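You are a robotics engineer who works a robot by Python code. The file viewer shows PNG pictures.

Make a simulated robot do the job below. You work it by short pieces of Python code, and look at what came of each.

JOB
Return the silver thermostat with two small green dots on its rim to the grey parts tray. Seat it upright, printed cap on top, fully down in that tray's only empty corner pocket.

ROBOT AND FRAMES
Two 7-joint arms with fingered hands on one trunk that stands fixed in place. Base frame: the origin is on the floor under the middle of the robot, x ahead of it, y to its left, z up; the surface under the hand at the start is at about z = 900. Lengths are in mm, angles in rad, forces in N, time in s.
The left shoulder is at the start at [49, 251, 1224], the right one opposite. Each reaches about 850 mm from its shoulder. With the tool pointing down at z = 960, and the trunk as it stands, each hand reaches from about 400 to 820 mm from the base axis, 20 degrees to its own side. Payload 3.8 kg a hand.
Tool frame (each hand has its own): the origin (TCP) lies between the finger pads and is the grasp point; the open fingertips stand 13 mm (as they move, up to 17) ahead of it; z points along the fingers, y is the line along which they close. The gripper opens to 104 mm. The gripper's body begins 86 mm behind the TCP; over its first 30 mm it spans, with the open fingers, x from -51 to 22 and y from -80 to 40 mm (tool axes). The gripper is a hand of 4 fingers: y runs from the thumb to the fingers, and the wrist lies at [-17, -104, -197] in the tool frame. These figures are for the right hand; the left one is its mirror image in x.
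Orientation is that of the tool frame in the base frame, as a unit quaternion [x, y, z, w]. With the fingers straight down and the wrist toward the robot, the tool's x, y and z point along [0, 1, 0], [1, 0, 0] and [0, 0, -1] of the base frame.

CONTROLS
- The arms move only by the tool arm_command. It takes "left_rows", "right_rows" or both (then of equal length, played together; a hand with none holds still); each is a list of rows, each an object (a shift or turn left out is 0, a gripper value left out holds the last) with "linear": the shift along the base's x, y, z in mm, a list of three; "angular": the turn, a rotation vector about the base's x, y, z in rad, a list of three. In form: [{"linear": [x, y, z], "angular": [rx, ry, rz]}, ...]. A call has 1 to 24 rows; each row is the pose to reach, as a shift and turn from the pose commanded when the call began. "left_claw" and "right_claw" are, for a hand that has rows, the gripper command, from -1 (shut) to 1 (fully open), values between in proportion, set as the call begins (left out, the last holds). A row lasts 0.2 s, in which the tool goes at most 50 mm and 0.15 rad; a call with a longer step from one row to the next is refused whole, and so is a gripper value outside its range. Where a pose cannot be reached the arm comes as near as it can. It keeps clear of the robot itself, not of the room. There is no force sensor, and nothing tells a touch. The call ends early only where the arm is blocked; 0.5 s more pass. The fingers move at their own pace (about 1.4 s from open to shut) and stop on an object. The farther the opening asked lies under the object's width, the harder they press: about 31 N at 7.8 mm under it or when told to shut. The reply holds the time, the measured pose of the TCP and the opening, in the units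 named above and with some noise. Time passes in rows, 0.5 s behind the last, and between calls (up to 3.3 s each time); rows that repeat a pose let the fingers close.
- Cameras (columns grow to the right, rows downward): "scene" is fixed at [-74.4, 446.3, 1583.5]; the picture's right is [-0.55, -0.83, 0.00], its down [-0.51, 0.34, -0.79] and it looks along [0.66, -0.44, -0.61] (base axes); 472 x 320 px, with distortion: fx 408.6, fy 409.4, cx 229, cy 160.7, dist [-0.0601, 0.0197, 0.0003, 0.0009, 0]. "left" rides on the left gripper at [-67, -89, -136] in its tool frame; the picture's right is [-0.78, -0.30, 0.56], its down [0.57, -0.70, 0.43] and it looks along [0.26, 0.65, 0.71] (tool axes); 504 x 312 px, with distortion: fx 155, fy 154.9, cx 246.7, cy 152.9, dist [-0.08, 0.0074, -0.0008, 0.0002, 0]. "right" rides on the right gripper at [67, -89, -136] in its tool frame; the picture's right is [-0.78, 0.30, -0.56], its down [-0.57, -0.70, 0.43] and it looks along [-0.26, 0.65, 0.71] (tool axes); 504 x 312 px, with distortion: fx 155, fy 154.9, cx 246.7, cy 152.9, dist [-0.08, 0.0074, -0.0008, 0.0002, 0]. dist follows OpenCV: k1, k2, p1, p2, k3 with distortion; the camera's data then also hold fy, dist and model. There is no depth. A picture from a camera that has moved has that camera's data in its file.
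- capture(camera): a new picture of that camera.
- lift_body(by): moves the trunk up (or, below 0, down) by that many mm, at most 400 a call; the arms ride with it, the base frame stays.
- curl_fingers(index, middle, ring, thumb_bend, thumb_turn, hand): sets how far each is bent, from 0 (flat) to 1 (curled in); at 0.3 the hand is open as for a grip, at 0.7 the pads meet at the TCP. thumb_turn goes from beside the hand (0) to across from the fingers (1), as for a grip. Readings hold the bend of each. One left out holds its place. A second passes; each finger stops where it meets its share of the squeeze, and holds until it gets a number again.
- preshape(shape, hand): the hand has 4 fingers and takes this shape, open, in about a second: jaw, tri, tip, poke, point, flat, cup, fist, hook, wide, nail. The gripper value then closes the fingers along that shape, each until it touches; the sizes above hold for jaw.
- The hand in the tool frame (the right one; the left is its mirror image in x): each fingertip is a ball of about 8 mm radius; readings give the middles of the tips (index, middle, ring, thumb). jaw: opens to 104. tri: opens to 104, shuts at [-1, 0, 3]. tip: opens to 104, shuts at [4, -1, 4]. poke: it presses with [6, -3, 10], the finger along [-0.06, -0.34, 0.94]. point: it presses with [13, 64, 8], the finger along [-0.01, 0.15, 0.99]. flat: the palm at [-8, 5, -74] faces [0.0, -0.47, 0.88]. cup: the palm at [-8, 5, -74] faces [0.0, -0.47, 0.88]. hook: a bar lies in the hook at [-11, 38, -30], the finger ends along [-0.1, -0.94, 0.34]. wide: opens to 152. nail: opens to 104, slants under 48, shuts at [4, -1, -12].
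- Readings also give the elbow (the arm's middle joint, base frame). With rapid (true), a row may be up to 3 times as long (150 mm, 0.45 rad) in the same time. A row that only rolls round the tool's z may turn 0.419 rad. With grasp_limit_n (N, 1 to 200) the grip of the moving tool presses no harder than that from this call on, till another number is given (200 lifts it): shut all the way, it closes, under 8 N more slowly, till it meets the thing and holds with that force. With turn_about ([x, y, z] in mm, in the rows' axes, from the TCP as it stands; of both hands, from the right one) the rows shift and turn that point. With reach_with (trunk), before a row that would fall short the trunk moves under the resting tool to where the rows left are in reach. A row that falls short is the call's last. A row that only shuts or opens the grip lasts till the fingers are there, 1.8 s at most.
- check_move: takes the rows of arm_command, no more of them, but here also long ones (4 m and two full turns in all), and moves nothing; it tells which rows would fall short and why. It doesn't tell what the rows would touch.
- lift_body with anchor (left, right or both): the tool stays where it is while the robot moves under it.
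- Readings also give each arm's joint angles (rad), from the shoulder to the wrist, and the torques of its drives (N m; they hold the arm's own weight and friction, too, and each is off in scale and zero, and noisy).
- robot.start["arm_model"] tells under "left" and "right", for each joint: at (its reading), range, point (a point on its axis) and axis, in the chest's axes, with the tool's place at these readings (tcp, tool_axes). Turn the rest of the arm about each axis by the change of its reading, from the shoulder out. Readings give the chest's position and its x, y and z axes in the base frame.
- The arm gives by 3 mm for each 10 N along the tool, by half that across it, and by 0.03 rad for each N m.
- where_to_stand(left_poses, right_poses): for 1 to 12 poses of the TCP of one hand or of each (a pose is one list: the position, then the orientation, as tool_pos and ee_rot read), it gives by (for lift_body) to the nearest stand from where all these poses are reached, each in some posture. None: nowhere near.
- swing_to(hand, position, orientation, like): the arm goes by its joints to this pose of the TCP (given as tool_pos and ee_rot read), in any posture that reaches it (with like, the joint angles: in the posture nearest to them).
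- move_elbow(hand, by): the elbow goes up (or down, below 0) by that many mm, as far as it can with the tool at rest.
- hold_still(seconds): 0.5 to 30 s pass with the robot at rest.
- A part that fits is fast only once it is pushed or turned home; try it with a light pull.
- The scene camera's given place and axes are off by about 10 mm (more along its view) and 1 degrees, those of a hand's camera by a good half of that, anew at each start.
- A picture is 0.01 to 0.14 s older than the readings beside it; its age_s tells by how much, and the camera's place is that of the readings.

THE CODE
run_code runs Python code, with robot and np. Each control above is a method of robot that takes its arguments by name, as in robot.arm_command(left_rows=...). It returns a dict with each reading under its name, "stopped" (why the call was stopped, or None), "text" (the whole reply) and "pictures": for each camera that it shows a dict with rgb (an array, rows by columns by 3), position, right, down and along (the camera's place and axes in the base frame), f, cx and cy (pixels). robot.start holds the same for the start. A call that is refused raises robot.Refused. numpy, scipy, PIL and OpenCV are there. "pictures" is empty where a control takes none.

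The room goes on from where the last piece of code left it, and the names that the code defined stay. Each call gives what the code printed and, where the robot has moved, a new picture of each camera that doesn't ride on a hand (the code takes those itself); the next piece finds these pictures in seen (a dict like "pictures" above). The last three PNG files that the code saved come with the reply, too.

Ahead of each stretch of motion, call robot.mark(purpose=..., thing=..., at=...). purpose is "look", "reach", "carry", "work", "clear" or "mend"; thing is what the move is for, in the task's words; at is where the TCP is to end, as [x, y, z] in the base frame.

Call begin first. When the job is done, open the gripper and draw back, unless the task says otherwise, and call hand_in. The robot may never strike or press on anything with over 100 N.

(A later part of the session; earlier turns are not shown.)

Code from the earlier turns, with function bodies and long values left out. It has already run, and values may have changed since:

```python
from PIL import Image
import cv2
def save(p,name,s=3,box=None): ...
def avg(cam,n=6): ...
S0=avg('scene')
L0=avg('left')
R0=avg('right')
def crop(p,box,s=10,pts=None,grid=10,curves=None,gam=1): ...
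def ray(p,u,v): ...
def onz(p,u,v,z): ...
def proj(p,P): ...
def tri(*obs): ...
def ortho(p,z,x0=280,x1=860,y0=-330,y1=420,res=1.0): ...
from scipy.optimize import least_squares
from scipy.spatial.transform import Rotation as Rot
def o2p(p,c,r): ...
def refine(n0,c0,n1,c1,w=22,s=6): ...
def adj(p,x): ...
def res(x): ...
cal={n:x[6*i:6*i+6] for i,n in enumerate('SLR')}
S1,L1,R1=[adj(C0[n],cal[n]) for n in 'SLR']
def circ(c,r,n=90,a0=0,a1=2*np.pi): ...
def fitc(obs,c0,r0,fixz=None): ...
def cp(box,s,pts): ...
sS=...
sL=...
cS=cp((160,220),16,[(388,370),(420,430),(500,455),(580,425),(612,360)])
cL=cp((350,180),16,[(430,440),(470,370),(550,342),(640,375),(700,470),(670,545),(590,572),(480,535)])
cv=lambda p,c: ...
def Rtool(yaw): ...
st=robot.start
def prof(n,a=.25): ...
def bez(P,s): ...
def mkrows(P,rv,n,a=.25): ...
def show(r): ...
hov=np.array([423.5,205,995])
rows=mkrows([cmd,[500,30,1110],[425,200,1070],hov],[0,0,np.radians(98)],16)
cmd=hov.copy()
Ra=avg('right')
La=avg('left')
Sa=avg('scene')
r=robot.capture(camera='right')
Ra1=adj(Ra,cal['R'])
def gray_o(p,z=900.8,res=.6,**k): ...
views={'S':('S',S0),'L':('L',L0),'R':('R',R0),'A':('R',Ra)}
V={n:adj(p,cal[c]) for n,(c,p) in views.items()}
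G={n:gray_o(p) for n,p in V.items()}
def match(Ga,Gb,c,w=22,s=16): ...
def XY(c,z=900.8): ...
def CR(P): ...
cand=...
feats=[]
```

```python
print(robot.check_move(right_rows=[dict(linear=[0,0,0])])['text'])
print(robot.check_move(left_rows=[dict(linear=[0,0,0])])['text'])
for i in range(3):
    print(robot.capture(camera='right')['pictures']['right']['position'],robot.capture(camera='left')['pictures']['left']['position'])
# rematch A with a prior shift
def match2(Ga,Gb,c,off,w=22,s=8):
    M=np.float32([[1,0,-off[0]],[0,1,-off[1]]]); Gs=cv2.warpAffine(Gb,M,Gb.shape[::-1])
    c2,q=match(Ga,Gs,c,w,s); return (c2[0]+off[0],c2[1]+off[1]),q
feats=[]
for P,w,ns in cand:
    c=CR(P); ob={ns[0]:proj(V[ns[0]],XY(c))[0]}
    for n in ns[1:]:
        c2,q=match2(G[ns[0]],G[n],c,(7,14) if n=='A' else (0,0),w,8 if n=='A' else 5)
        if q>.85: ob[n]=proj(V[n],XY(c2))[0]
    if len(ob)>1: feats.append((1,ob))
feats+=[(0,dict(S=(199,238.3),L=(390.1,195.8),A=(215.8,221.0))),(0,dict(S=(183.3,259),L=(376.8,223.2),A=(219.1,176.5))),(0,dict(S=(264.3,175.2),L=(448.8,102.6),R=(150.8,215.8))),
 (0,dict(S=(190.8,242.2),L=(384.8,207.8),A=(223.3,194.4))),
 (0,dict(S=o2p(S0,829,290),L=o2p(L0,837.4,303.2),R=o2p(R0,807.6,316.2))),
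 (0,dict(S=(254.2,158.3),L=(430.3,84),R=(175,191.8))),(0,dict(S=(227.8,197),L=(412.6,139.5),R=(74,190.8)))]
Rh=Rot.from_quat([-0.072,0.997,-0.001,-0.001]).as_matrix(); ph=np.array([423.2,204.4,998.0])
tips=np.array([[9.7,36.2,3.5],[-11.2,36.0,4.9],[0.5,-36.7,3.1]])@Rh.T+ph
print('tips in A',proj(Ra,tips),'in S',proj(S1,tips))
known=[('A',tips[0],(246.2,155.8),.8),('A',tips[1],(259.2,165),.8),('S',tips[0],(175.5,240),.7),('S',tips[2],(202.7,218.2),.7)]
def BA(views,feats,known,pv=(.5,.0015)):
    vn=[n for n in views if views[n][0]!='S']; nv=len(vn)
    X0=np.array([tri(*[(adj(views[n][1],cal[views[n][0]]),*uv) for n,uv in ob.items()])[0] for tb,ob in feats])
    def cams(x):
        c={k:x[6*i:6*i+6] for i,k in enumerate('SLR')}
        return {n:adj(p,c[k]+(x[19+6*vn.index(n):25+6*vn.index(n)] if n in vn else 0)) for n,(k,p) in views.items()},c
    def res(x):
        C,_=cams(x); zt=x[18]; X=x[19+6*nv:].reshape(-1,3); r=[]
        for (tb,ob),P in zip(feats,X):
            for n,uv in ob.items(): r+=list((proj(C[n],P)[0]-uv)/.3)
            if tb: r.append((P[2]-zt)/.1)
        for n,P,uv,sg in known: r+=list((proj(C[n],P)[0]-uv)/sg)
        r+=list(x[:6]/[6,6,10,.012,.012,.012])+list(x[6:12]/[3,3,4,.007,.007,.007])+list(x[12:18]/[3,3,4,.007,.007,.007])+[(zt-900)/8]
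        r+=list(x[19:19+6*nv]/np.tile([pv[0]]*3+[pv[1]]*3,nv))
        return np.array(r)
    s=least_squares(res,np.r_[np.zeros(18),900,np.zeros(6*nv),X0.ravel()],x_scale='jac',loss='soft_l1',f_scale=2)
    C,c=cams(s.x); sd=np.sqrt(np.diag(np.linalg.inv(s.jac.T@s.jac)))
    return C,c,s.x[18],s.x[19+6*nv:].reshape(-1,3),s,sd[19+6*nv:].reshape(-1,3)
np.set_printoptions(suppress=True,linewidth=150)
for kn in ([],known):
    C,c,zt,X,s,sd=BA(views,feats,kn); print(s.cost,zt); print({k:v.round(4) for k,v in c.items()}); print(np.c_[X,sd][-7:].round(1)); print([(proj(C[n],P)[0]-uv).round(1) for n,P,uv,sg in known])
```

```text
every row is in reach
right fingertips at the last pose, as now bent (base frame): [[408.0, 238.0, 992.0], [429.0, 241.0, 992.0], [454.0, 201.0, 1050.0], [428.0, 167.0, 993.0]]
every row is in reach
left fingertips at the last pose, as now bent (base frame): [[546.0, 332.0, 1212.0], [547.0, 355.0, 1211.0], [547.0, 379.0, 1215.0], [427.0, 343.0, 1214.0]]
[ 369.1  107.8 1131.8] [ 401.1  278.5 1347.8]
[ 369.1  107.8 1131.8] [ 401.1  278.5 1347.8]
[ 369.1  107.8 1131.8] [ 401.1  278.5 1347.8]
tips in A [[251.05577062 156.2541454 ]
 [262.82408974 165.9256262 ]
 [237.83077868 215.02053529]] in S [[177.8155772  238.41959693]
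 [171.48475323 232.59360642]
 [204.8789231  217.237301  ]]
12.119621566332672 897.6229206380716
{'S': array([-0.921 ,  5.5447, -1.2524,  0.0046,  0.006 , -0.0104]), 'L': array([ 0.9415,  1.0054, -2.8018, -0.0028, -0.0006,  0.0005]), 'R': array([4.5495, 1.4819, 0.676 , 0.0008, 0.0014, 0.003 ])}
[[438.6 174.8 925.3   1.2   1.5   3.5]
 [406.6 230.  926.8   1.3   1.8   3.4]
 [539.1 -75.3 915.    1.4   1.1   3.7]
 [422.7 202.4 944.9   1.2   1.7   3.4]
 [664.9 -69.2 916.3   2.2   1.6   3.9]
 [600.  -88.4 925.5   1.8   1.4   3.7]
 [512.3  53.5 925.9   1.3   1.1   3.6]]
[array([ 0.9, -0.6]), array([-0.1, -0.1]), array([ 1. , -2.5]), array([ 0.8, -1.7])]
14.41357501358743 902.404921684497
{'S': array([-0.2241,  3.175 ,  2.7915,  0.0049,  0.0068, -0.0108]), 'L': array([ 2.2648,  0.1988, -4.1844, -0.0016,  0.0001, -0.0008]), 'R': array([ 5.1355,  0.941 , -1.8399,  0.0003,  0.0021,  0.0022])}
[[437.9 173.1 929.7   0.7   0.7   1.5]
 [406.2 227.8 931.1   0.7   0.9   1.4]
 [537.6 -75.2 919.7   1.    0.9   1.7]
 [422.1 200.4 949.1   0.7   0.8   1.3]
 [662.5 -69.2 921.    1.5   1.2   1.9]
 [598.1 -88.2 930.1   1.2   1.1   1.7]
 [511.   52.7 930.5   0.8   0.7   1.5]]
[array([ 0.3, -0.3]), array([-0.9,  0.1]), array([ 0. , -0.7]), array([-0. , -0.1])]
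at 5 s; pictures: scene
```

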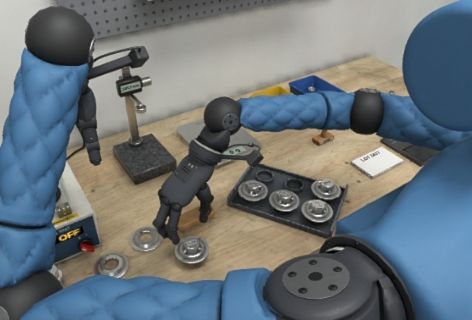

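```python
def fromtool(p,pos,q,side=1):
    Rm=Rot.from_quat(q).as_matrix(); p=dict(p); p['position']=np.array(pos)+Rm@np.array([67*side,-89,-136.]); return p
views2={'S':('S',S0),'L':('L',fromtool(L0,st['left_tool_pos'],st['left_ee_rot'],-1)),'R':('R',fromtool(R0,st['right_tool_pos'],st['right_ee_rot'])),'A':('R',fromtool(Ra,ph,[-0.072,0.997,-0.001,-0.001]))}
fA=cp((185,165),15,[(118,500),(150,335),(250,210),(350,150),(450,132),(600,175),(730,310),(805,480),(560,880),(440,890),(300,835),(180,710)])
iA=cp((185,165),15,[(285,470),(300,370),(350,305),(450,255),(580,262),(285,540),(320,615),(400,695),(510,728)])
iS=cp((165,225),18,[(280,430),(295,345),(305,500),(380,550),(470,567),(560,552),(625,517),(672,440),(672,365)])
cA=cp((185,165),15,[(428,425),(440,375),(462,340),(440,510),(485,572),(550,608),(610,614)])
for vv,kn in ((views,known),(views2,[]),(views2,known)):
    C,c,zt,X,s,sd=BA(vv,feats,kn,pv=(1.0,.002)); print('cost',round(s.cost,1),'table',round(zt,1),{k:v.round(4) for k,v in c.items()}); print(X[-7:-3].round(1))
    print(' flange',fitc([(C['S'],sS),(C['L'],sL),(C['A'],fA)],[423,202,928],35))
    print(' inner',fitc([(C['S'],iS),(C['A'],iA)],[423,202,934],22))
    print(' cap',fitc([(C['S'],cS),(C['L'],cL),(C['A'],cA)],[423,202,947],14))
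    print(' rib',tri((C['S'],199,248),(C['A'],207.5,196.2)))
```

```text
cost 14.1 table 902.4 {'S': array([ 0.0204,  3.1003,  3.5471,  0.0047,  0.0064, -0.0107]), 'L': array([ 2.3519,  0.0814, -3.9078, -0.0018, -0.0002, -0.0006]), 'R': array([ 4.8993,  0.9889, -1.5585,  0.0004,  0.0016,  0.0023])}
[[437.8 173.1 929.8]
 [406.2 227.8 931.2]
 [537.6 -75.  919.7]
 [422.1 200.4 949.2]]
 flange (array([421.6, 200.8, 929.3,  35.5]), np.float64(0.37))
 inner (array([421.8, 200.9, 934.7,  22.6]), np.float64(0.19))
 cap (array([422. , 200.4, 948.1,  14.1]), np.float64(0.18))
 rib (array([408.1, 189.7, 938.4]), [array([0.2, 0.1]), array([ 0.4, -0. ])])
cost 12.2 table 900.9 {'S': array([ 0.4614,  3.4891,  3.4167,  0.0038,  0.0055, -0.0099]), 'L': array([ 2.3526,  0.4814, -1.762 , -0.004 , -0.0005,  0.0019]), 'R': array([3.9924, 0.5995, 0.351 , 0.0011, 0.0001, 0.0043])}
[[437.9 173.8 928.6]
 [406.1 228.6 930.2]
 [537.5 -74.5 918.2]
 [422.1 201.1 948.1]]
 flange (array([421.6, 201.5, 928.2,  35.6]), np.float64(0.38))
 inner (array([421.7, 201.6, 933.6,  22.6]), np.float64(0.19))
 cap (array([422. , 201.1, 947.1,  14.1]), np.float64(0.16))
 rib (array([408. , 190.4, 937.3]), [array([0.2, 0.1]), array([ 0.3, -0. ])])
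cost 13.6 table 902.5 {'S': array([ 0.5144,  2.4066,  5.6031,  0.0035,  0.0061, -0.0101]), 'L': array([ 3.1812,  0.2374, -1.9464, -0.0036, -0.0002,  0.0015]), 'R': array([ 4.0038,  0.5877, -0.3238,  0.0007,  0.0003,  0.004 ])}
[[437.6 173.  930.1]
 [406.  227.6 931.6]
 [536.9 -74.5 919.8]
 [421.9 200.2 949.5]]
 flange (array([421.4, 200.6, 929.6,  35.4]), np.float64(0.37))
 inner (array([421.6, 200.7, 935.1,  22.6]), np.float64(0.19))
 cap (array([421.8, 200.2, 948.5,  14.1]), np.float64(0.17))
 rib (array([407.9, 189.6, 938.8]), [array([0.2, 0.1]), array([ 0.3, -0. ])])
at 5 s; pictures: none, as the robot has not moved
```

```python
C,cal2,zt,X,s,sd=BA(views2,feats,known,pv=(1.0,.002))
d=np.array([-1.5,-4.4,-51.5])
rows=mkrows([[0,0,0],[d[0],d[1],-20],d],[0,0,0],5,.4)
r=robot.arm_command(right_rows=rows); show(r); rB=r
Rb=avg('right');Sb=avg('scene')
print(Rb['position'])
crop(Rb,(195,130,305,235),9,gam=.7).save('a.png')
crop(Sb,(160,215,225,280),15,gam=.7).save('b.png')
```

```text
stopped None
time 6.5
right_tool_pos [421.1, 199.1, 943.8]
right_ee_rot [-0.072, 0.997, -0.001, -0.001]
right_gripper_width 57.0
right_shape tri
right_bend [0.48, 0.48, 0.95, 0.48, 1.0]
right_fingertips [[9.7, 36.2, 3.5], [-11.2, 36.0, 4.9], [-30.5, -7.0, -54.3], [0.5, -36.7, 3.1]]
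right_joint angles [1.433, -0.105, -1.543, 1.257, 1.609, -0.953, -0.44]
right_joint torques [10.58, -1.53, 7.13, 1.44, 0.21, 0.63, 0.19]
right_elbow [359.8, -188.8, 1159.0]
chest position [33.1, 1.8, 1223.0]
left_tool_pos [489.5, 344.8, 1213.6]
[ 367.8  104.1 1081.2]
at 7 s; pictures: scene, a.png, b.png
```

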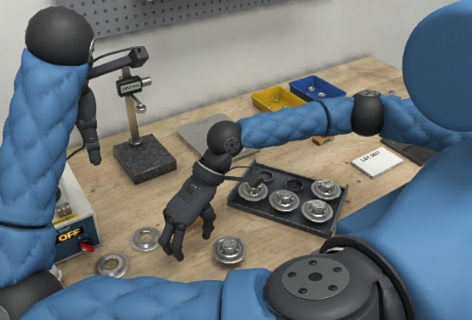

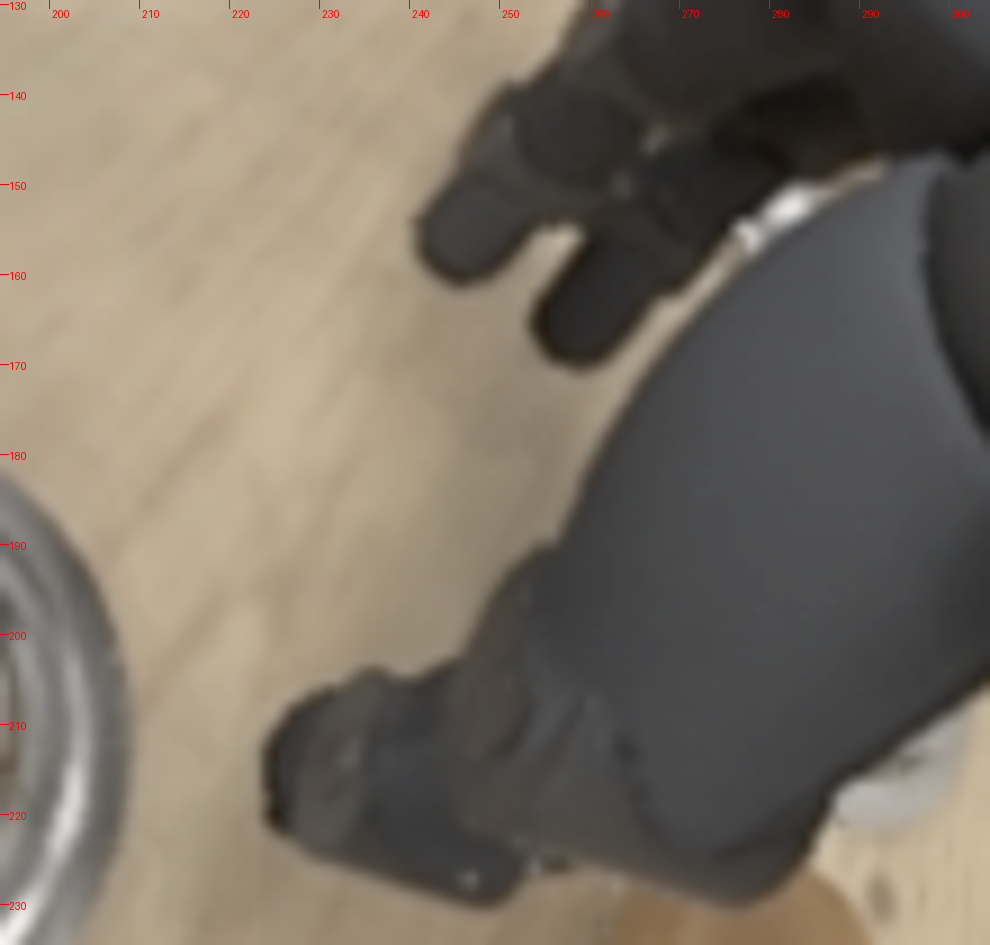

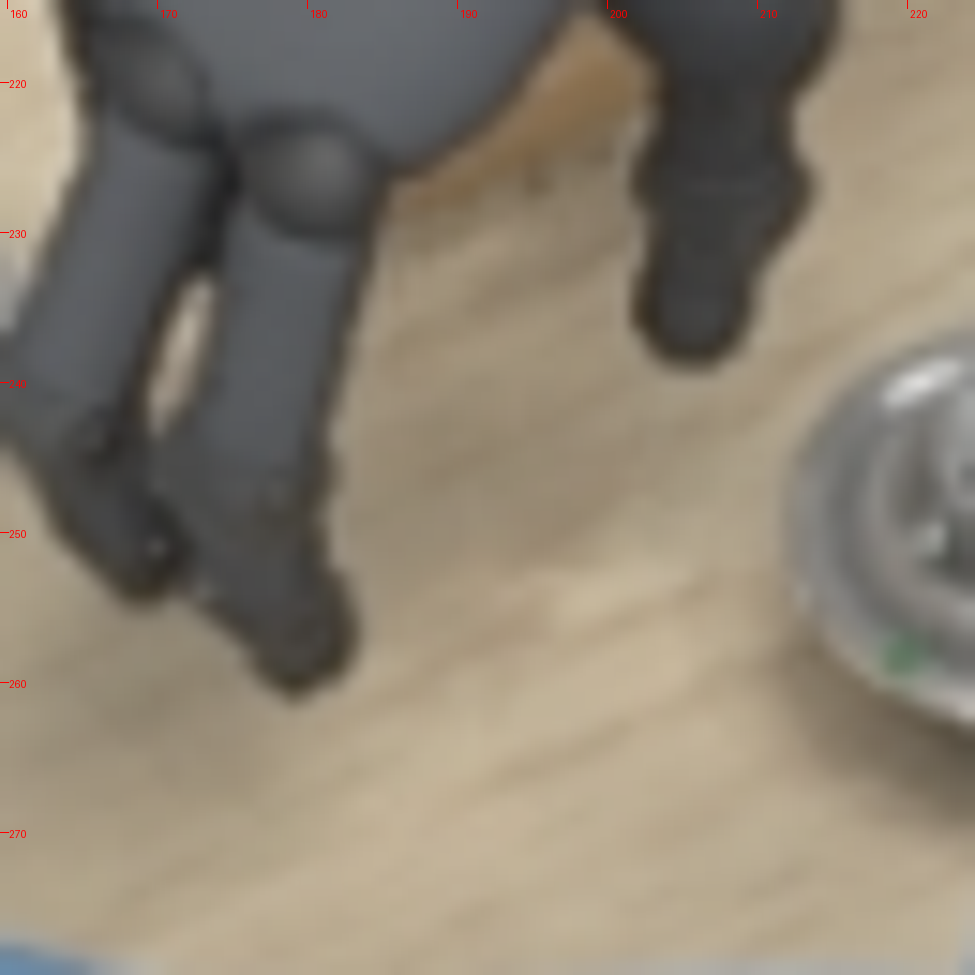

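```python
Lb=avg('left')
save(Rb,'a.png',3)
crop(Sb,(200,222,260,278),16,gam=.8).save('b.png')
crop(Rb,(125,165,220,265),10,gam=.8).save('c.png')
print(r['text'])
```

```text
time: 6.5
left_tool_pos: [489.5, 344.8, 1213.6]
left_ee_rot: [0.706, 0.708, -0.001, -0.001]
left_gripper_width: 103.8
left_shape: jaw
left_bend: [0.3, 0.3, 0.3, 0.3, 0.98]
left_fingertips: [[-11.9, 58.8, 3.7], [10.8, 59.5, 3.8], [35.3, 59.8, 0.1], [0.0, -60.2, 1.0]]
left_joint angles: [1.292, 0.885, -0.387, 1.953, 1.107, -2.018, 0.602]
left_joint torques: [9.05, 2.94, 4.0, 1.08, -0.09, 0.65, 0.02]
left_elbow: [256.3, 495.3, 1173.5]
right_tool_pos: [421.1, 199.1, 943.8]
right_ee_rot: [-0.072, 0.997, -0.001, -0.001]
right_gripper_width: 57.0
right_shape: tri
right_bend: [0.48, 0.48, 0.95, 0.48, 1.0]
right_fingertips: [[9.7, 36.2, 3.5], [-11.2, 36.0, 4.9], [-30.5, -7.0, -54.3], [0.5, -36.7, 3.1]]
right_joint angles: [1.433, -0.105, -1.543, 1.257, 1.609, -0.953, -0.44]
right_joint torques: [10.58, -1.53, 7.13, 1.44, 0.21, 0.63, 0.19]
right_elbow: [359.8, -188.8, 1159.0]
right joints allow a turn about the tool's z of: [1.92, -0.698]
trunk travel left (down, up): [-375.0, 381.0]
chest position: [33.1, 1.8, 1223.0]
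chest axes: [[0.9968, -0.0001, -0.0805], [0.0, 1.0, -0.0016], [0.0805, 0.0016, 0.9968]]
at 7 s; pictures: a.png, b.png, c.png
```

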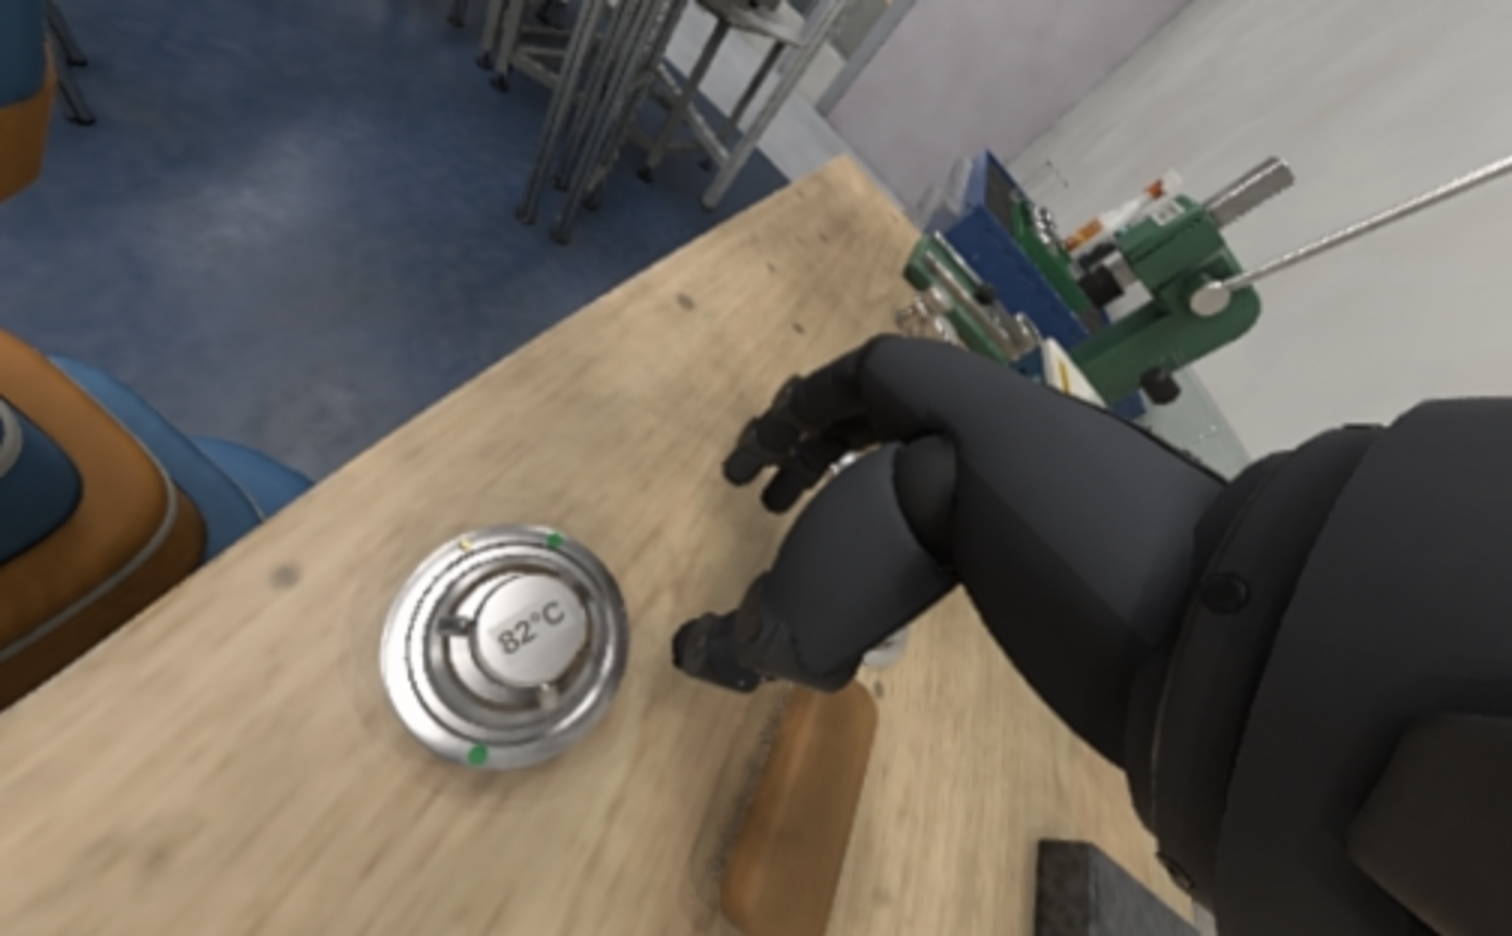

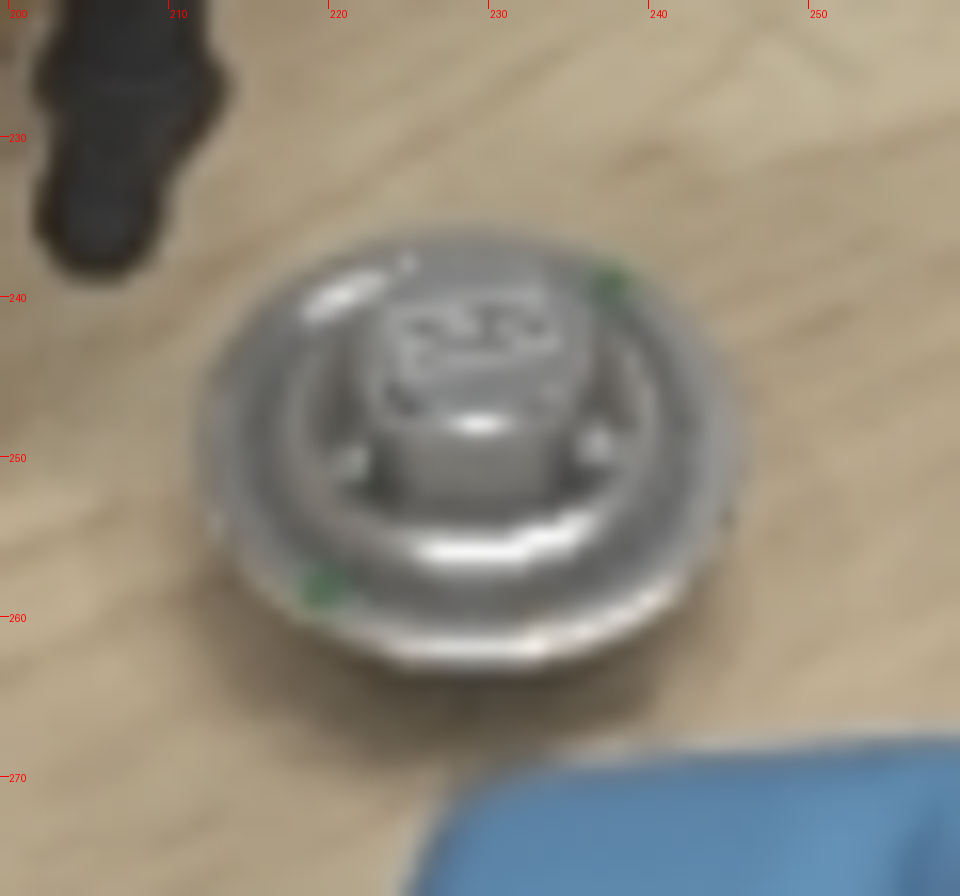

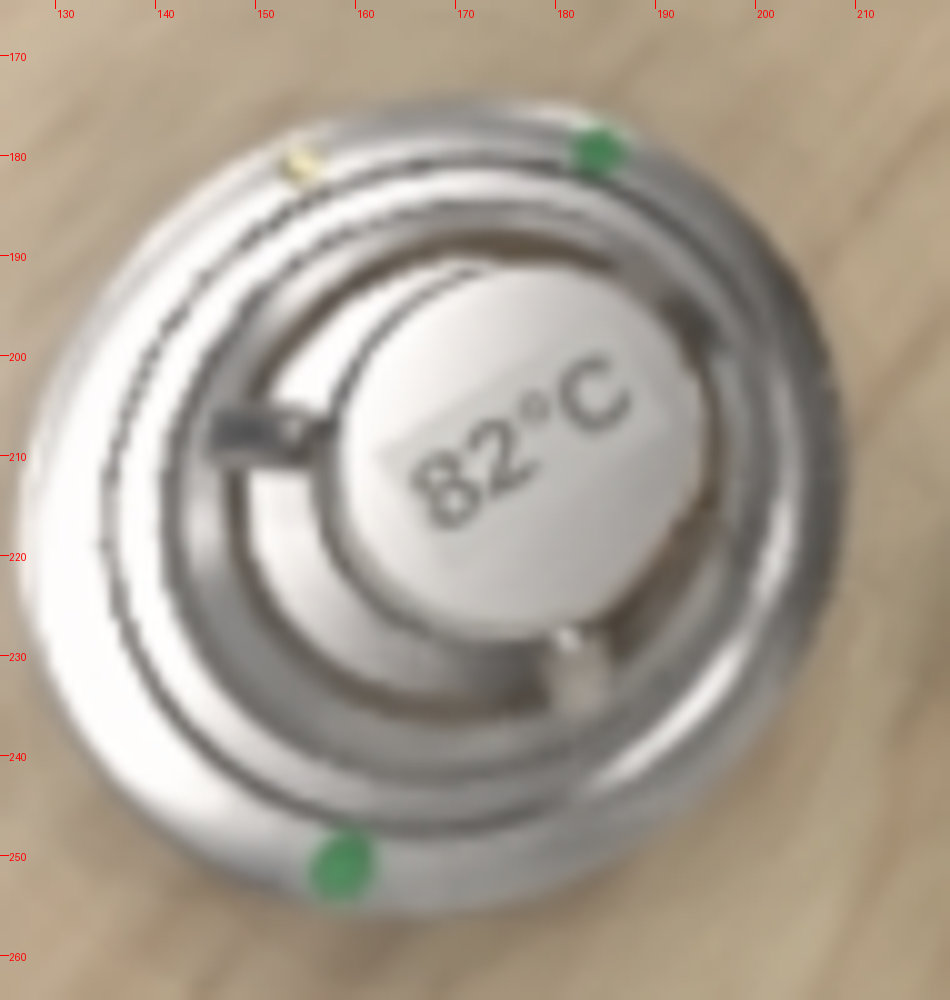

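```python
save(Sb,'a.png',3); save(Lb,'b.png',3)
dd=np.abs(Sb['rgb'].astype(int)-Sa['rgb'].astype(int)).clip(0,80)*3
Image.fromarray(dd.astype(np.uint8)).resize((1416,960)).save('c.png')
```

```text
at 7 s; pictures: a.png, b.png, c.png
```

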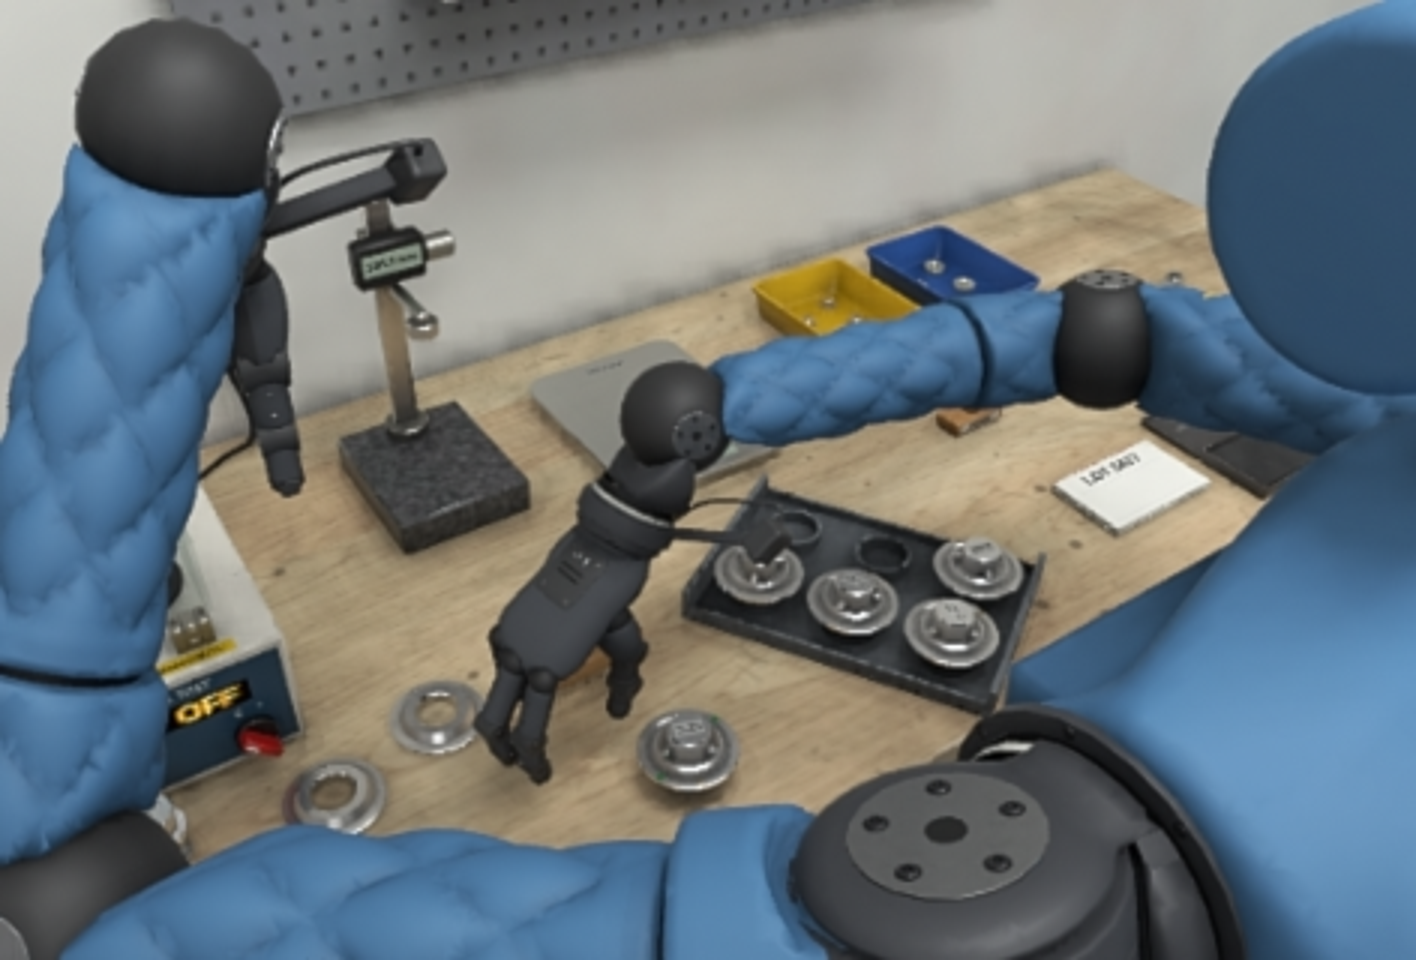

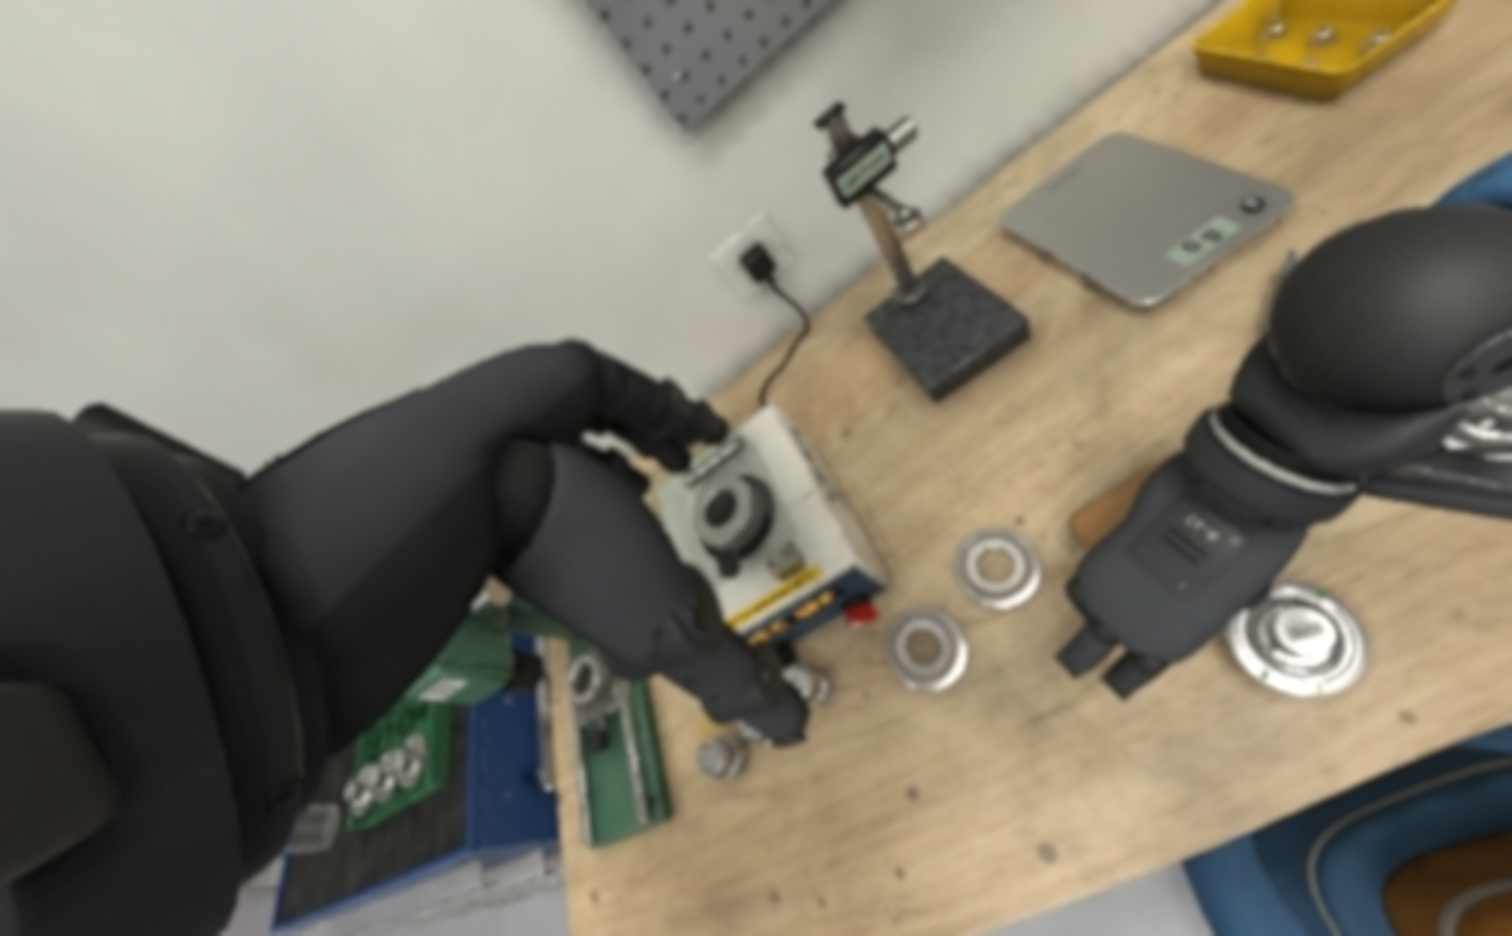

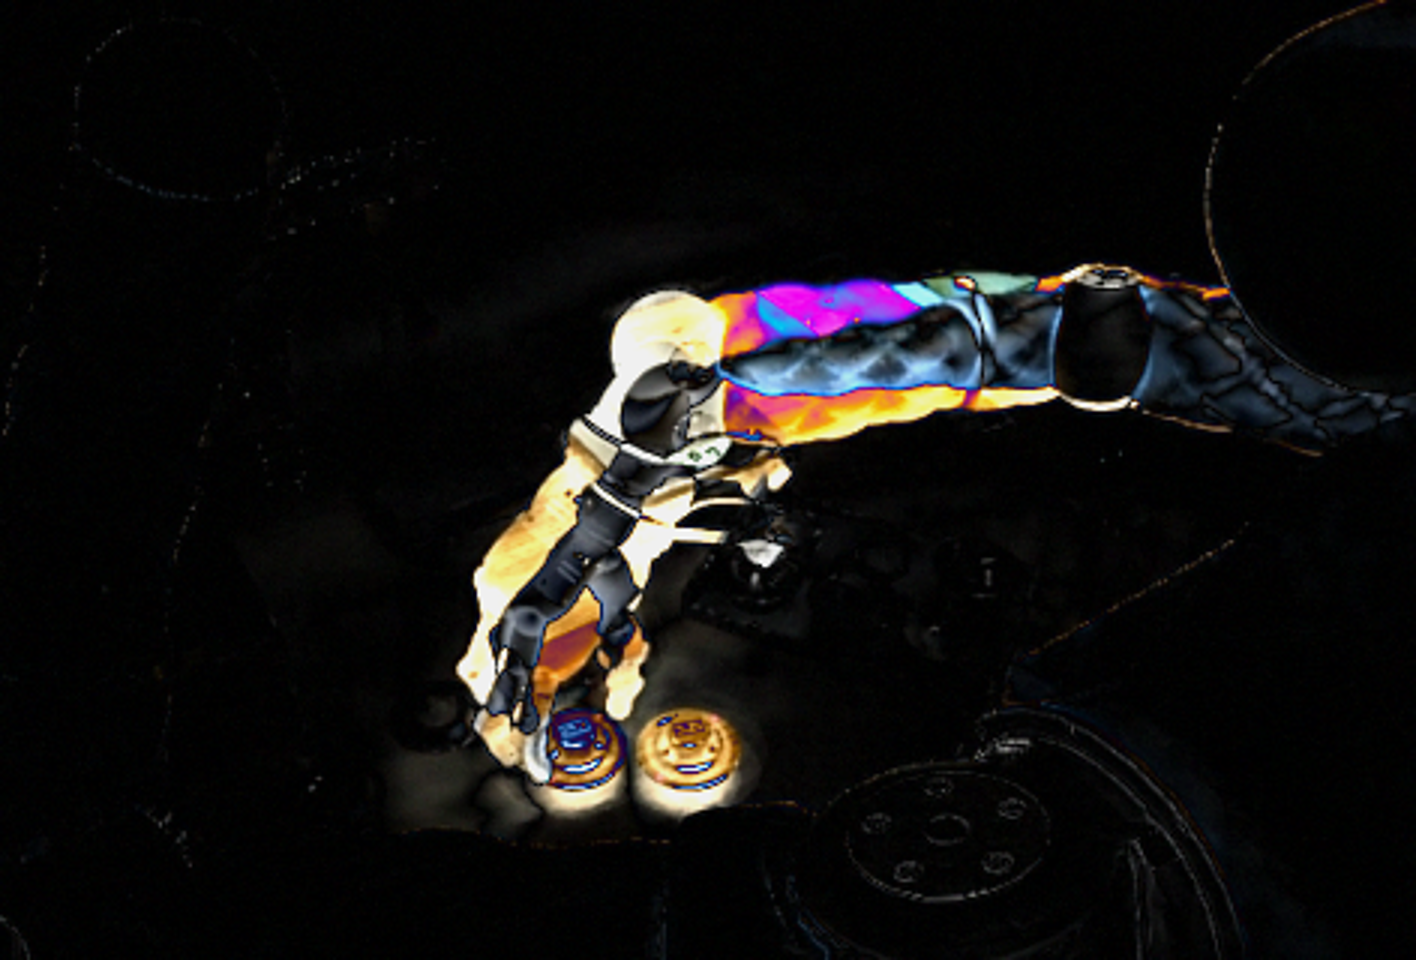

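```python
pB=np.array(rB['right_tool_pos']); qB=rB['right_ee_rot']
views3=dict(views2); views3['B']=('R',fromtool(Rb,pB,qB))
C['B']=adj(views3['B'][1],cal2['R'])
Gs={n:gray_o(C[n],zt) for n in 'LAB'}
featsB=[]
for P,w in [((547.6,220),9),((443.5,110),20),((647.7,172),30),((330,345),18),((315,114),14),((738,306),18),((410,70),24),((395,408),8),((600,140),26),((440,240),26)]:
    c=CR(P); c2,q=match(Gs['A'],Gs['B'],c,w,8); print(P,np.round(np.array(c2)-c,1),round(q,2))
    if q>.85: featsB.append((1,dict(A=proj(C['A'],XY(c,zt))[0],B=proj(C['B'],XY(c2,zt))[0])))
crop(Lb,(400,185,465,240),16).save('a.png')
featsB+=[(0,dict(S=(237.3,238.7),B=(184.2,179.7))),(0,dict(S=(219.4,257.7),B=(158.7,250.9)))]
tipsB=np.array(rB['right_fingertips'])[[0,1,3]]@Rot.from_quat(qB).as_matrix().T+pB
knownB=[('B',tipsB[0],(246.2,155.8),.8),('B',tipsB[1],(259.2,165),.8),('S',tipsB[0],(179.4,257),.7),('S',tipsB[2],(205.6,235),.7)]
fS=cp((200,222),16,[(195,440),(240,320),(340,250),(470,226),(600,250),(705,330),(750,450),(710,560),(600,640),(470,668),(330,635),(230,555)])
fB=cp((125,165),10,[(18,560),(50,385),(150,230),(310,130),(480,96),(640,120),(780,255),(848,460),(810,660),(670,835),(440,915),(250,885),(90,760)])
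cB=cp((125,165),10,[(333,450),(365,350),(450,277),(540,262),(650,305),(705,420),(670,545),(590,625),(500,640),(400,595)])
cS2=cp((200,222),16,[(360,350),(395,405),(478,425),(555,398),(592,335)])
for kn in ([],known+knownB):
    C3,cal3,zt3,X,s,sd=BA(views3,feats+featsB,kn,pv=(1.0,.002)); print('cost',round(s.cost,1),'table',round(zt3,1),{k:v.round(4) for k,v in cal3.items()}); print(X[-2:].round(1),X[len(feats)-5].round(1)); print(s.x[19:43].reshape(-1,6).round(3))
    print(' flange',fitc([(C3['S'],fS),(C3['B'],fB)],[378,137,928],35))
    print(' cap',fitc([(C3['S'],cS2),(C3['B'],cB)],[378,137,947],14))
    print(' rib',tri((C3['S'],236.5,249),(C3['B'],151,208)))
for q in [(154,207.5),(146,208),(181.3,228.5),(182.5,235),(193.5,197)]:
    print(q,[onz(C3['B'],*q,z).round(1) for z in (935,941)])
```

```text
(547.6, 220) [1.4 5.6] 0.89
(443.5, 110) [4.4 1.8] 0.9
(647.7, 172) [-2.6  7.4] 0.79
(330, 345) [ 8.4 -0.2] 0.99
(315, 114) [ 2.8 -1.4] 1.0
(738, 306) [2.6 8.4] 0.53
(410, 70) [-8.4  8.4] -0.06
(395, 408) [8.4 2.4] 0.98
(600, 140) [-8.4  8.4] 0.72
(440, 240) [6.6 8.4] 0.36
cost 176.7 table 900.3 {'S': array([-0.6859,  2.2274,  2.6301,  0.0027,  0.0067, -0.0117]), 'L': array([ 2.4259,  0.5112, -1.4501, -0.004 , -0.0003,  0.0008]), 'R': array([3.9551, 0.7677, 0.1908, 0.0027, 0.0025, 0.0032])}
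[[369.8 146.4 975.9]
 [401.1 108.  858.9]] [538.2 -75.2 917.8]
[[ 0.252  0.057 -0.089 -0.    -0.     0.   ]
 [ 0.434 -0.237 -0.626  0.001 -0.     0.001]
 [-0.555  1.145  0.582 -0.001 -0.001 -0.001]
 [ 0.491 -0.715  0.051  0.     0.002  0.   ]]
 flange (array([380.7, 136.6, 927.4,  35.3]), np.float64(0.38))
 cap (array([380.9, 136.1, 946.9,  14.5]), np.float64(0.3))
 rib (array([365.4, 127.3, 936.5]), [array([0.4, 0.1]), array([ 1. , -0.2])])
cost 183.2 table 900.7 {'S': array([ 0.0288,  1.5048,  4.1715,  0.002 ,  0.0068, -0.012 ]), 'L': array([ 3.4684,  0.396 , -1.4637, -0.0042, -0.0001,  0.0007]), 'R': array([ 3.5227,  1.1088, -0.0946,  0.0024,  0.0024,  0.003 ])}
[[369.5 145.4 976.2]
 [400.7 107.2 859.4]] [537.5 -75.4 918.2]
[[ 0.338  0.044 -0.09  -0.    -0.     0.   ]
 [ 0.644 -0.053 -0.441  0.001 -0.     0.001]
 [-0.552  0.906  0.459 -0.001 -0.002 -0.001]
 [ 0.259 -0.689 -0.023  0.     0.002  0.   ]]
 flange (array([380.4, 135.7, 927.7,  35.2]), np.float64(0.38))
 cap (array([380.6, 135.2, 947.2,  14.5]), np.float64(0.3))
 rib (array([365.1, 126.4, 936.9]), [array([0.4, 0.1]), array([ 1.1, -0.2])])
(154, 207.5) [array([366. , 127.7, 935. ]), array([366.2, 126.7, 941. ])]
(146, 208) [array([361.6, 123.9, 935. ]), array([362. , 123.1, 941. ])]
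(181.3, 228.5) [array([394.4, 127.4, 935. ]), array([393.4, 126.4, 941. ])]
(182.5, 235) [array([398.4, 124. , 935. ]), array([397.3, 123.1, 941. ])]
(193.5, 197) [array([386.2, 154.8, 935. ]), array([385.6, 152.7, 941. ])]
at 7 s; pictures: a.png
```

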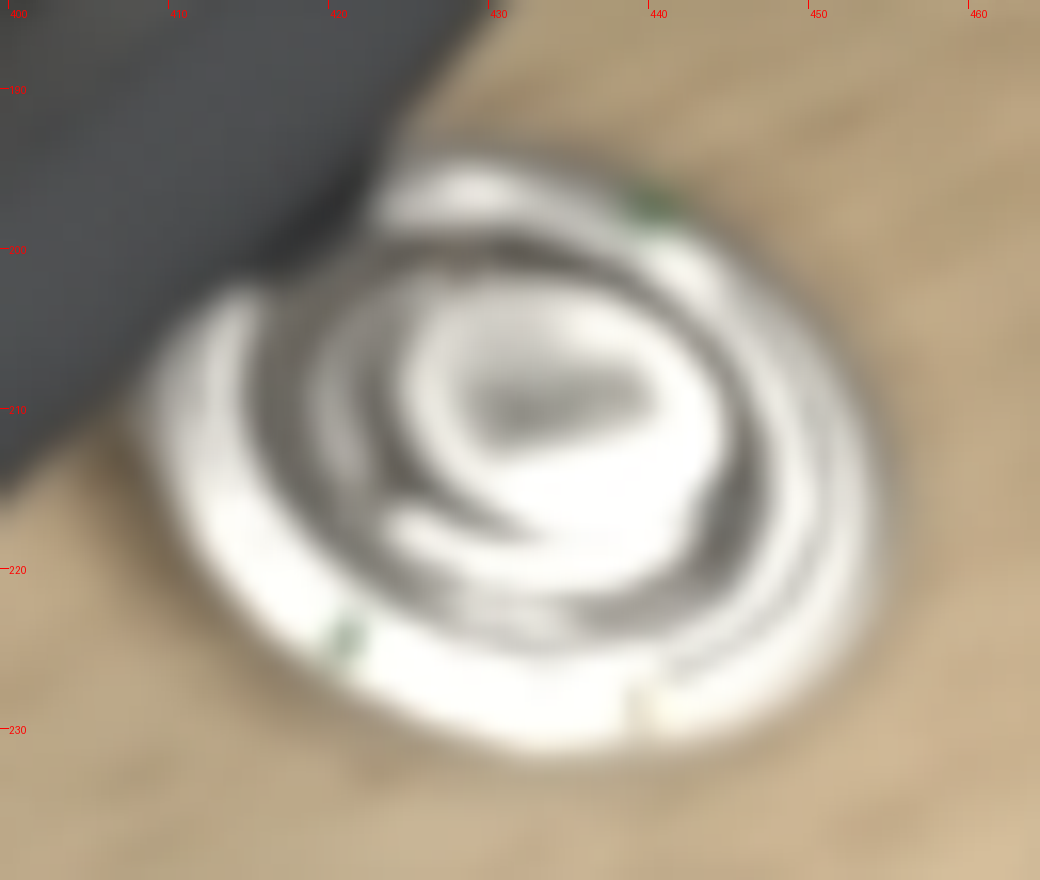

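```python
def mix(p,pos,q,side=1,w=.5):
    a=fromtool(p,pos,q,side); a['position']=w*a['position']+(1-w)*p['position']; return a
views3={'S':('S',S0),'L':('L',mix(L0,st['left_tool_pos'],st['left_ee_rot'],-1)),'R':('R',mix(R0,st['right_tool_pos'],st['right_ee_rot'])),'A':('R',mix(Ra,ph,[-0.072,0.997,-0.001,-0.001])),'B':('R',mix(Rb,pB,qB))}
Cm={n:adj(p,cal2[k]) for n,(k,p) in views3.items()}
Gs={n:gray_o(Cm[n],zt) for n in 'AB'}
featsB=[]
for P,w in [((547.6,220),9),((443.5,110),20),((647.7,172),30),((330,345),18),((315,114),14),((738,306),18),((395,408),8),((600,140),26),((470,100),20)]:
    c=CR(P); c2,q=match(Gs['A'],Gs['B'],c,w,10); print(P,np.round(np.array(c2)-c,1),round(q,2))
    if q>.87: featsB.append((1,dict(A=proj(Cm['A'],XY(c,zt))[0],B=proj(Cm['B'],XY(c2,zt))[0])))
featsB+=[(0,dict(S=(237.3,238.7),B=(158.7,250.9),L=(440.3,197.3))),(0,dict(S=(219.4,257.7),B=(184.2,179.7),L=(421,224.3)))]
def tcp_of(p):
    # TCP implied by an uncorrected right camera pose
    M=np.c_[p['right'],p['down'],p['along']]; return p['position']+M@vcam
Rm=Rot.from_quat(qB).as_matrix(); vcam=np.c_[Rb['right'],Rb['down'],Rb['along']].T@(Rm@-np.array([67,-89,-136.]))
tA=tcp_of(views3['A'][1]); tB=tcp_of(views3['B'][1]); print(tA,tB)
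tl=np.array([[9.7,36.2,3.5],[-11.2,36.0,4.9],[0.5,-36.7,3.1]])@Rm.T
kn3=[('A',tA+tl[0],(246.2,155.8),1),('A',tA+tl[1],(259.2,165),1),('S',tA+tl[0],(175.5,240),.8),('S',tA+tl[2],(202.7,218.2),.8),('S',tB+tl[0],(179.4,257),.8),('S',tB+tl[2],(205.6,235),.8)]
for kn in ([],kn3):
    C3,cal3,zt3,X,s,sd=BA(views3,feats+featsB,kn,pv=(1.0,.002)); print('cost',round(s.cost,1),'table',round(zt3,1),{k:v.round(4) for k,v in cal3.items()}); print(X[-2:].round(1),X[len(feats)-5].round(1)); print(s.x[19:43].reshape(-1,6).round(3))
    print(' flange',fitc([(C3['S'],fS),(C3['B'],fB)],[378,137,928],35))
    print(' cap',fitc([(C3['S'],cS2),(C3['B'],cB)],[378,137,947],14))
    print([(proj(C3[n],P)[0]-uv).round(1) for n,P,uv,sg in kn3])
print(robot.check_move(right_rows=[dict(linear=[0,0,0])])['text'])
```

```text
(547.6, 220) [-1.6  2.6] 0.87
(443.5, 110) [ 2.6 -0.4] 0.9
(647.7, 172) [-5.4  2.6] 0.8
(330, 345) [ 5.4 -1.4] 1.0
(315, 114) [ 1.4 -2.2] 1.0
(738, 306) [-2.6 10.4] 0.52
(395, 408) [5.4 1.4] 1.0
(600, 140) [-10.4  10.4] 0.91
(470, 100) [-10.4   2.6] 0.79
[422.77951118 204.82728777 996.75863083] [421.06847489 200.29190372 944.34205278]
cost 54.7 table 897.7 {'S': array([ 0.2505,  4.5102, -1.5325,  0.0036,  0.0048, -0.01  ]), 'L': array([ 1.138 ,  0.943 , -2.0849, -0.0033, -0.0013,  0.0013]), 'R': array([ 4.6289,  0.7843,  1.0524, -0.0001,  0.0009,  0.0043])}
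[[392.5 107.4 926.3]
 [370.1 167.2 927.1]] [539.1 -75.2 915.1]
[[ 0.124  0.104 -0.126 -0.    -0.     0.   ]
 [ 0.171 -0.01  -0.08   0.001 -0.     0.   ]
 [-0.26   0.664  0.534  0.001 -0.001 -0.002]
 [ 0.511 -0.553 -0.378 -0.002  0.001  0.002]]
 flange (array([381.4, 137.9, 924.5,  36. ]), np.float64(0.41))
 cap (array([381.7, 137.7, 944.4,  14.8]), np.float64(0.37))
[array([-0. , -0.6]), array([-1.1, -0.2]), array([ 0.9, -1.7]), array([ 0.6, -0.9]), array([ 1.3, -1.2]), array([ 0.8, -0.2])]
cost 56.8 table 900.5 {'S': array([ 1.5502,  3.4726,  1.918 ,  0.0037,  0.0047, -0.0109]), 'L': array([ 2.61  ,  0.7567, -2.8281, -0.0034, -0.0009,  0.0001]), 'R': array([ 4.4905,  0.5862, -0.4804, -0.0001,  0.0008,  0.0031])}
[[391.9 106.4 928.9]
 [369.6 165.8 929.6]] [537.7 -75.1 917.8]
[[ 0.268  0.083 -0.167 -0.    -0.     0.   ]
 [ 0.171  0.253  0.072  0.001 -0.     0.   ]
 [-0.354  0.537  0.491  0.001 -0.001 -0.002]
 [ 0.603 -0.752 -0.605 -0.002  0.001  0.002]]
 flange (array([380.9, 136.7, 927.1,  35.7]), np.float64(0.42))
 cap (array([381.1, 136.5, 946.9,  14.7]), np.float64(0.37))
[array([ 0.2, -0.4]), array([-1.,  0.]), array([-0. , -0.8]), array([-0.1, -0.1]), array([ 0.4, -0.2]), array([0. , 0.6])]
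every row is in reach
right fingertips at the last pose, as now bent (base frame): [[406.0, 233.0, 941.0], [427.0, 236.0, 941.0], [452.0, 196.0, 999.0], [427.0, 163.0, 942.0]]
at 7 s; pictures: scene
```

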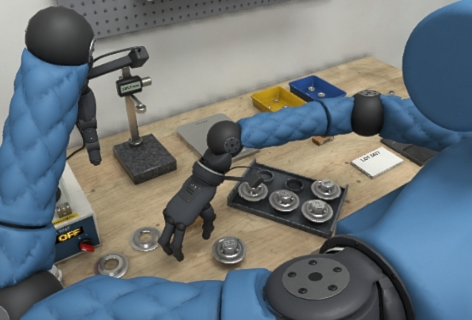

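```python
d=np.array([-40.3,-64.0,0.7])
rows=mkrows([[0,0,0],[0,0,45],[d[0],d[1],45],[d[0],d[1],40],d],[0,0,np.radians(-10)],10,.3)
cc=np.array([381,136.7])
for w in rows:
    tp=tl@Rot.from_rotvec(w['angular']).as_matrix().T+tB+w['linear']
    print(np.round(w['linear'],1),[(round(float(np.linalg.norm(t[:2]-cc))),round(float(t[2]-8))) for t in tp])
print(robot.check_move(right_rows=rows)['text'])
robot.mark(purpose='mend',thing='silver thermostat with two green dots',at=[381,135.7,945])
r=robot.arm_command(right_rows=rows); show(r); rC=r
Rc=avg('right');Sc=avg('scene')
print(Rc['position'])
crop(Rc,(195,130,305,235),9,gam=.7).save('a.png')
crop(Sc,(195,210,265,280),14,gam=.7).save('b.png')
```

```text
[-0.1 -0.2  4. ] [(101, 937), (111, 935), (52, 937)]
[-1.9 -2.9 14.6] [(98, 947), (108, 946), (49, 948)]
[ -7.  -11.2  26. ] [(90, 959), (98, 957), (40, 959)]
[-14.3 -22.7  33.6] [(77, 966), (85, 965), (28, 967)]
[-22.3 -35.5  37.6] [(64, 970), (70, 969), (21, 971)]
[-30.7 -48.7  37.6] [(51, 970), (55, 969), (24, 971)]
[-37.8 -60.   30.1] [(40, 963), (42, 961), (33, 963)]
[-40.1 -63.7  15.8] [(37, 949), (38, 947), (37, 949)]
[-40.3 -64.    4.8] [(37, 938), (37, 936), (37, 938)]
[-40.3 -64.    0.7] [(37, 933), (37, 932), (37, 934)]
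every row is in reach
right fingertips at the last pose, as now bent (base frame): [[372.0, 171.0, 942.0], [393.0, 171.0, 942.0], [411.0, 127.0, 1000.0], [380.0, 98.0, 943.0]]
stopped None
time 9.0
right_tool_pos [379.2, 135.1, 947.1]
right_ee_rot [0.016, 1.0, 0.0, 0.001]
right_gripper_width 57.0
right_shape tri
right_bend [0.48, 0.48, 0.95, 0.48, 1.0]
right_fingertips [[9.7, 36.2, 3.5], [-11.2, 36.0, 4.9], [-30.5, -7.0, -54.3], [0.5, -36.7, 3.1]]
right_joint angles [1.471, 0.147, -1.623, 1.73, 1.339, -0.878, 0.07]
right_joint torques [9.9, -1.86, 7.96, 1.26, 0.09, 0.61, 0.15]
right_elbow [367.8, -270.8, 1167.5]
chest position [32.8, 1.4, 1223.6]
left_tool_pos [489.4, 344.8, 1213.7]
[ 308.2   49.7 1083.1]
at 9 s; pictures: scene, a.png, b.png
```

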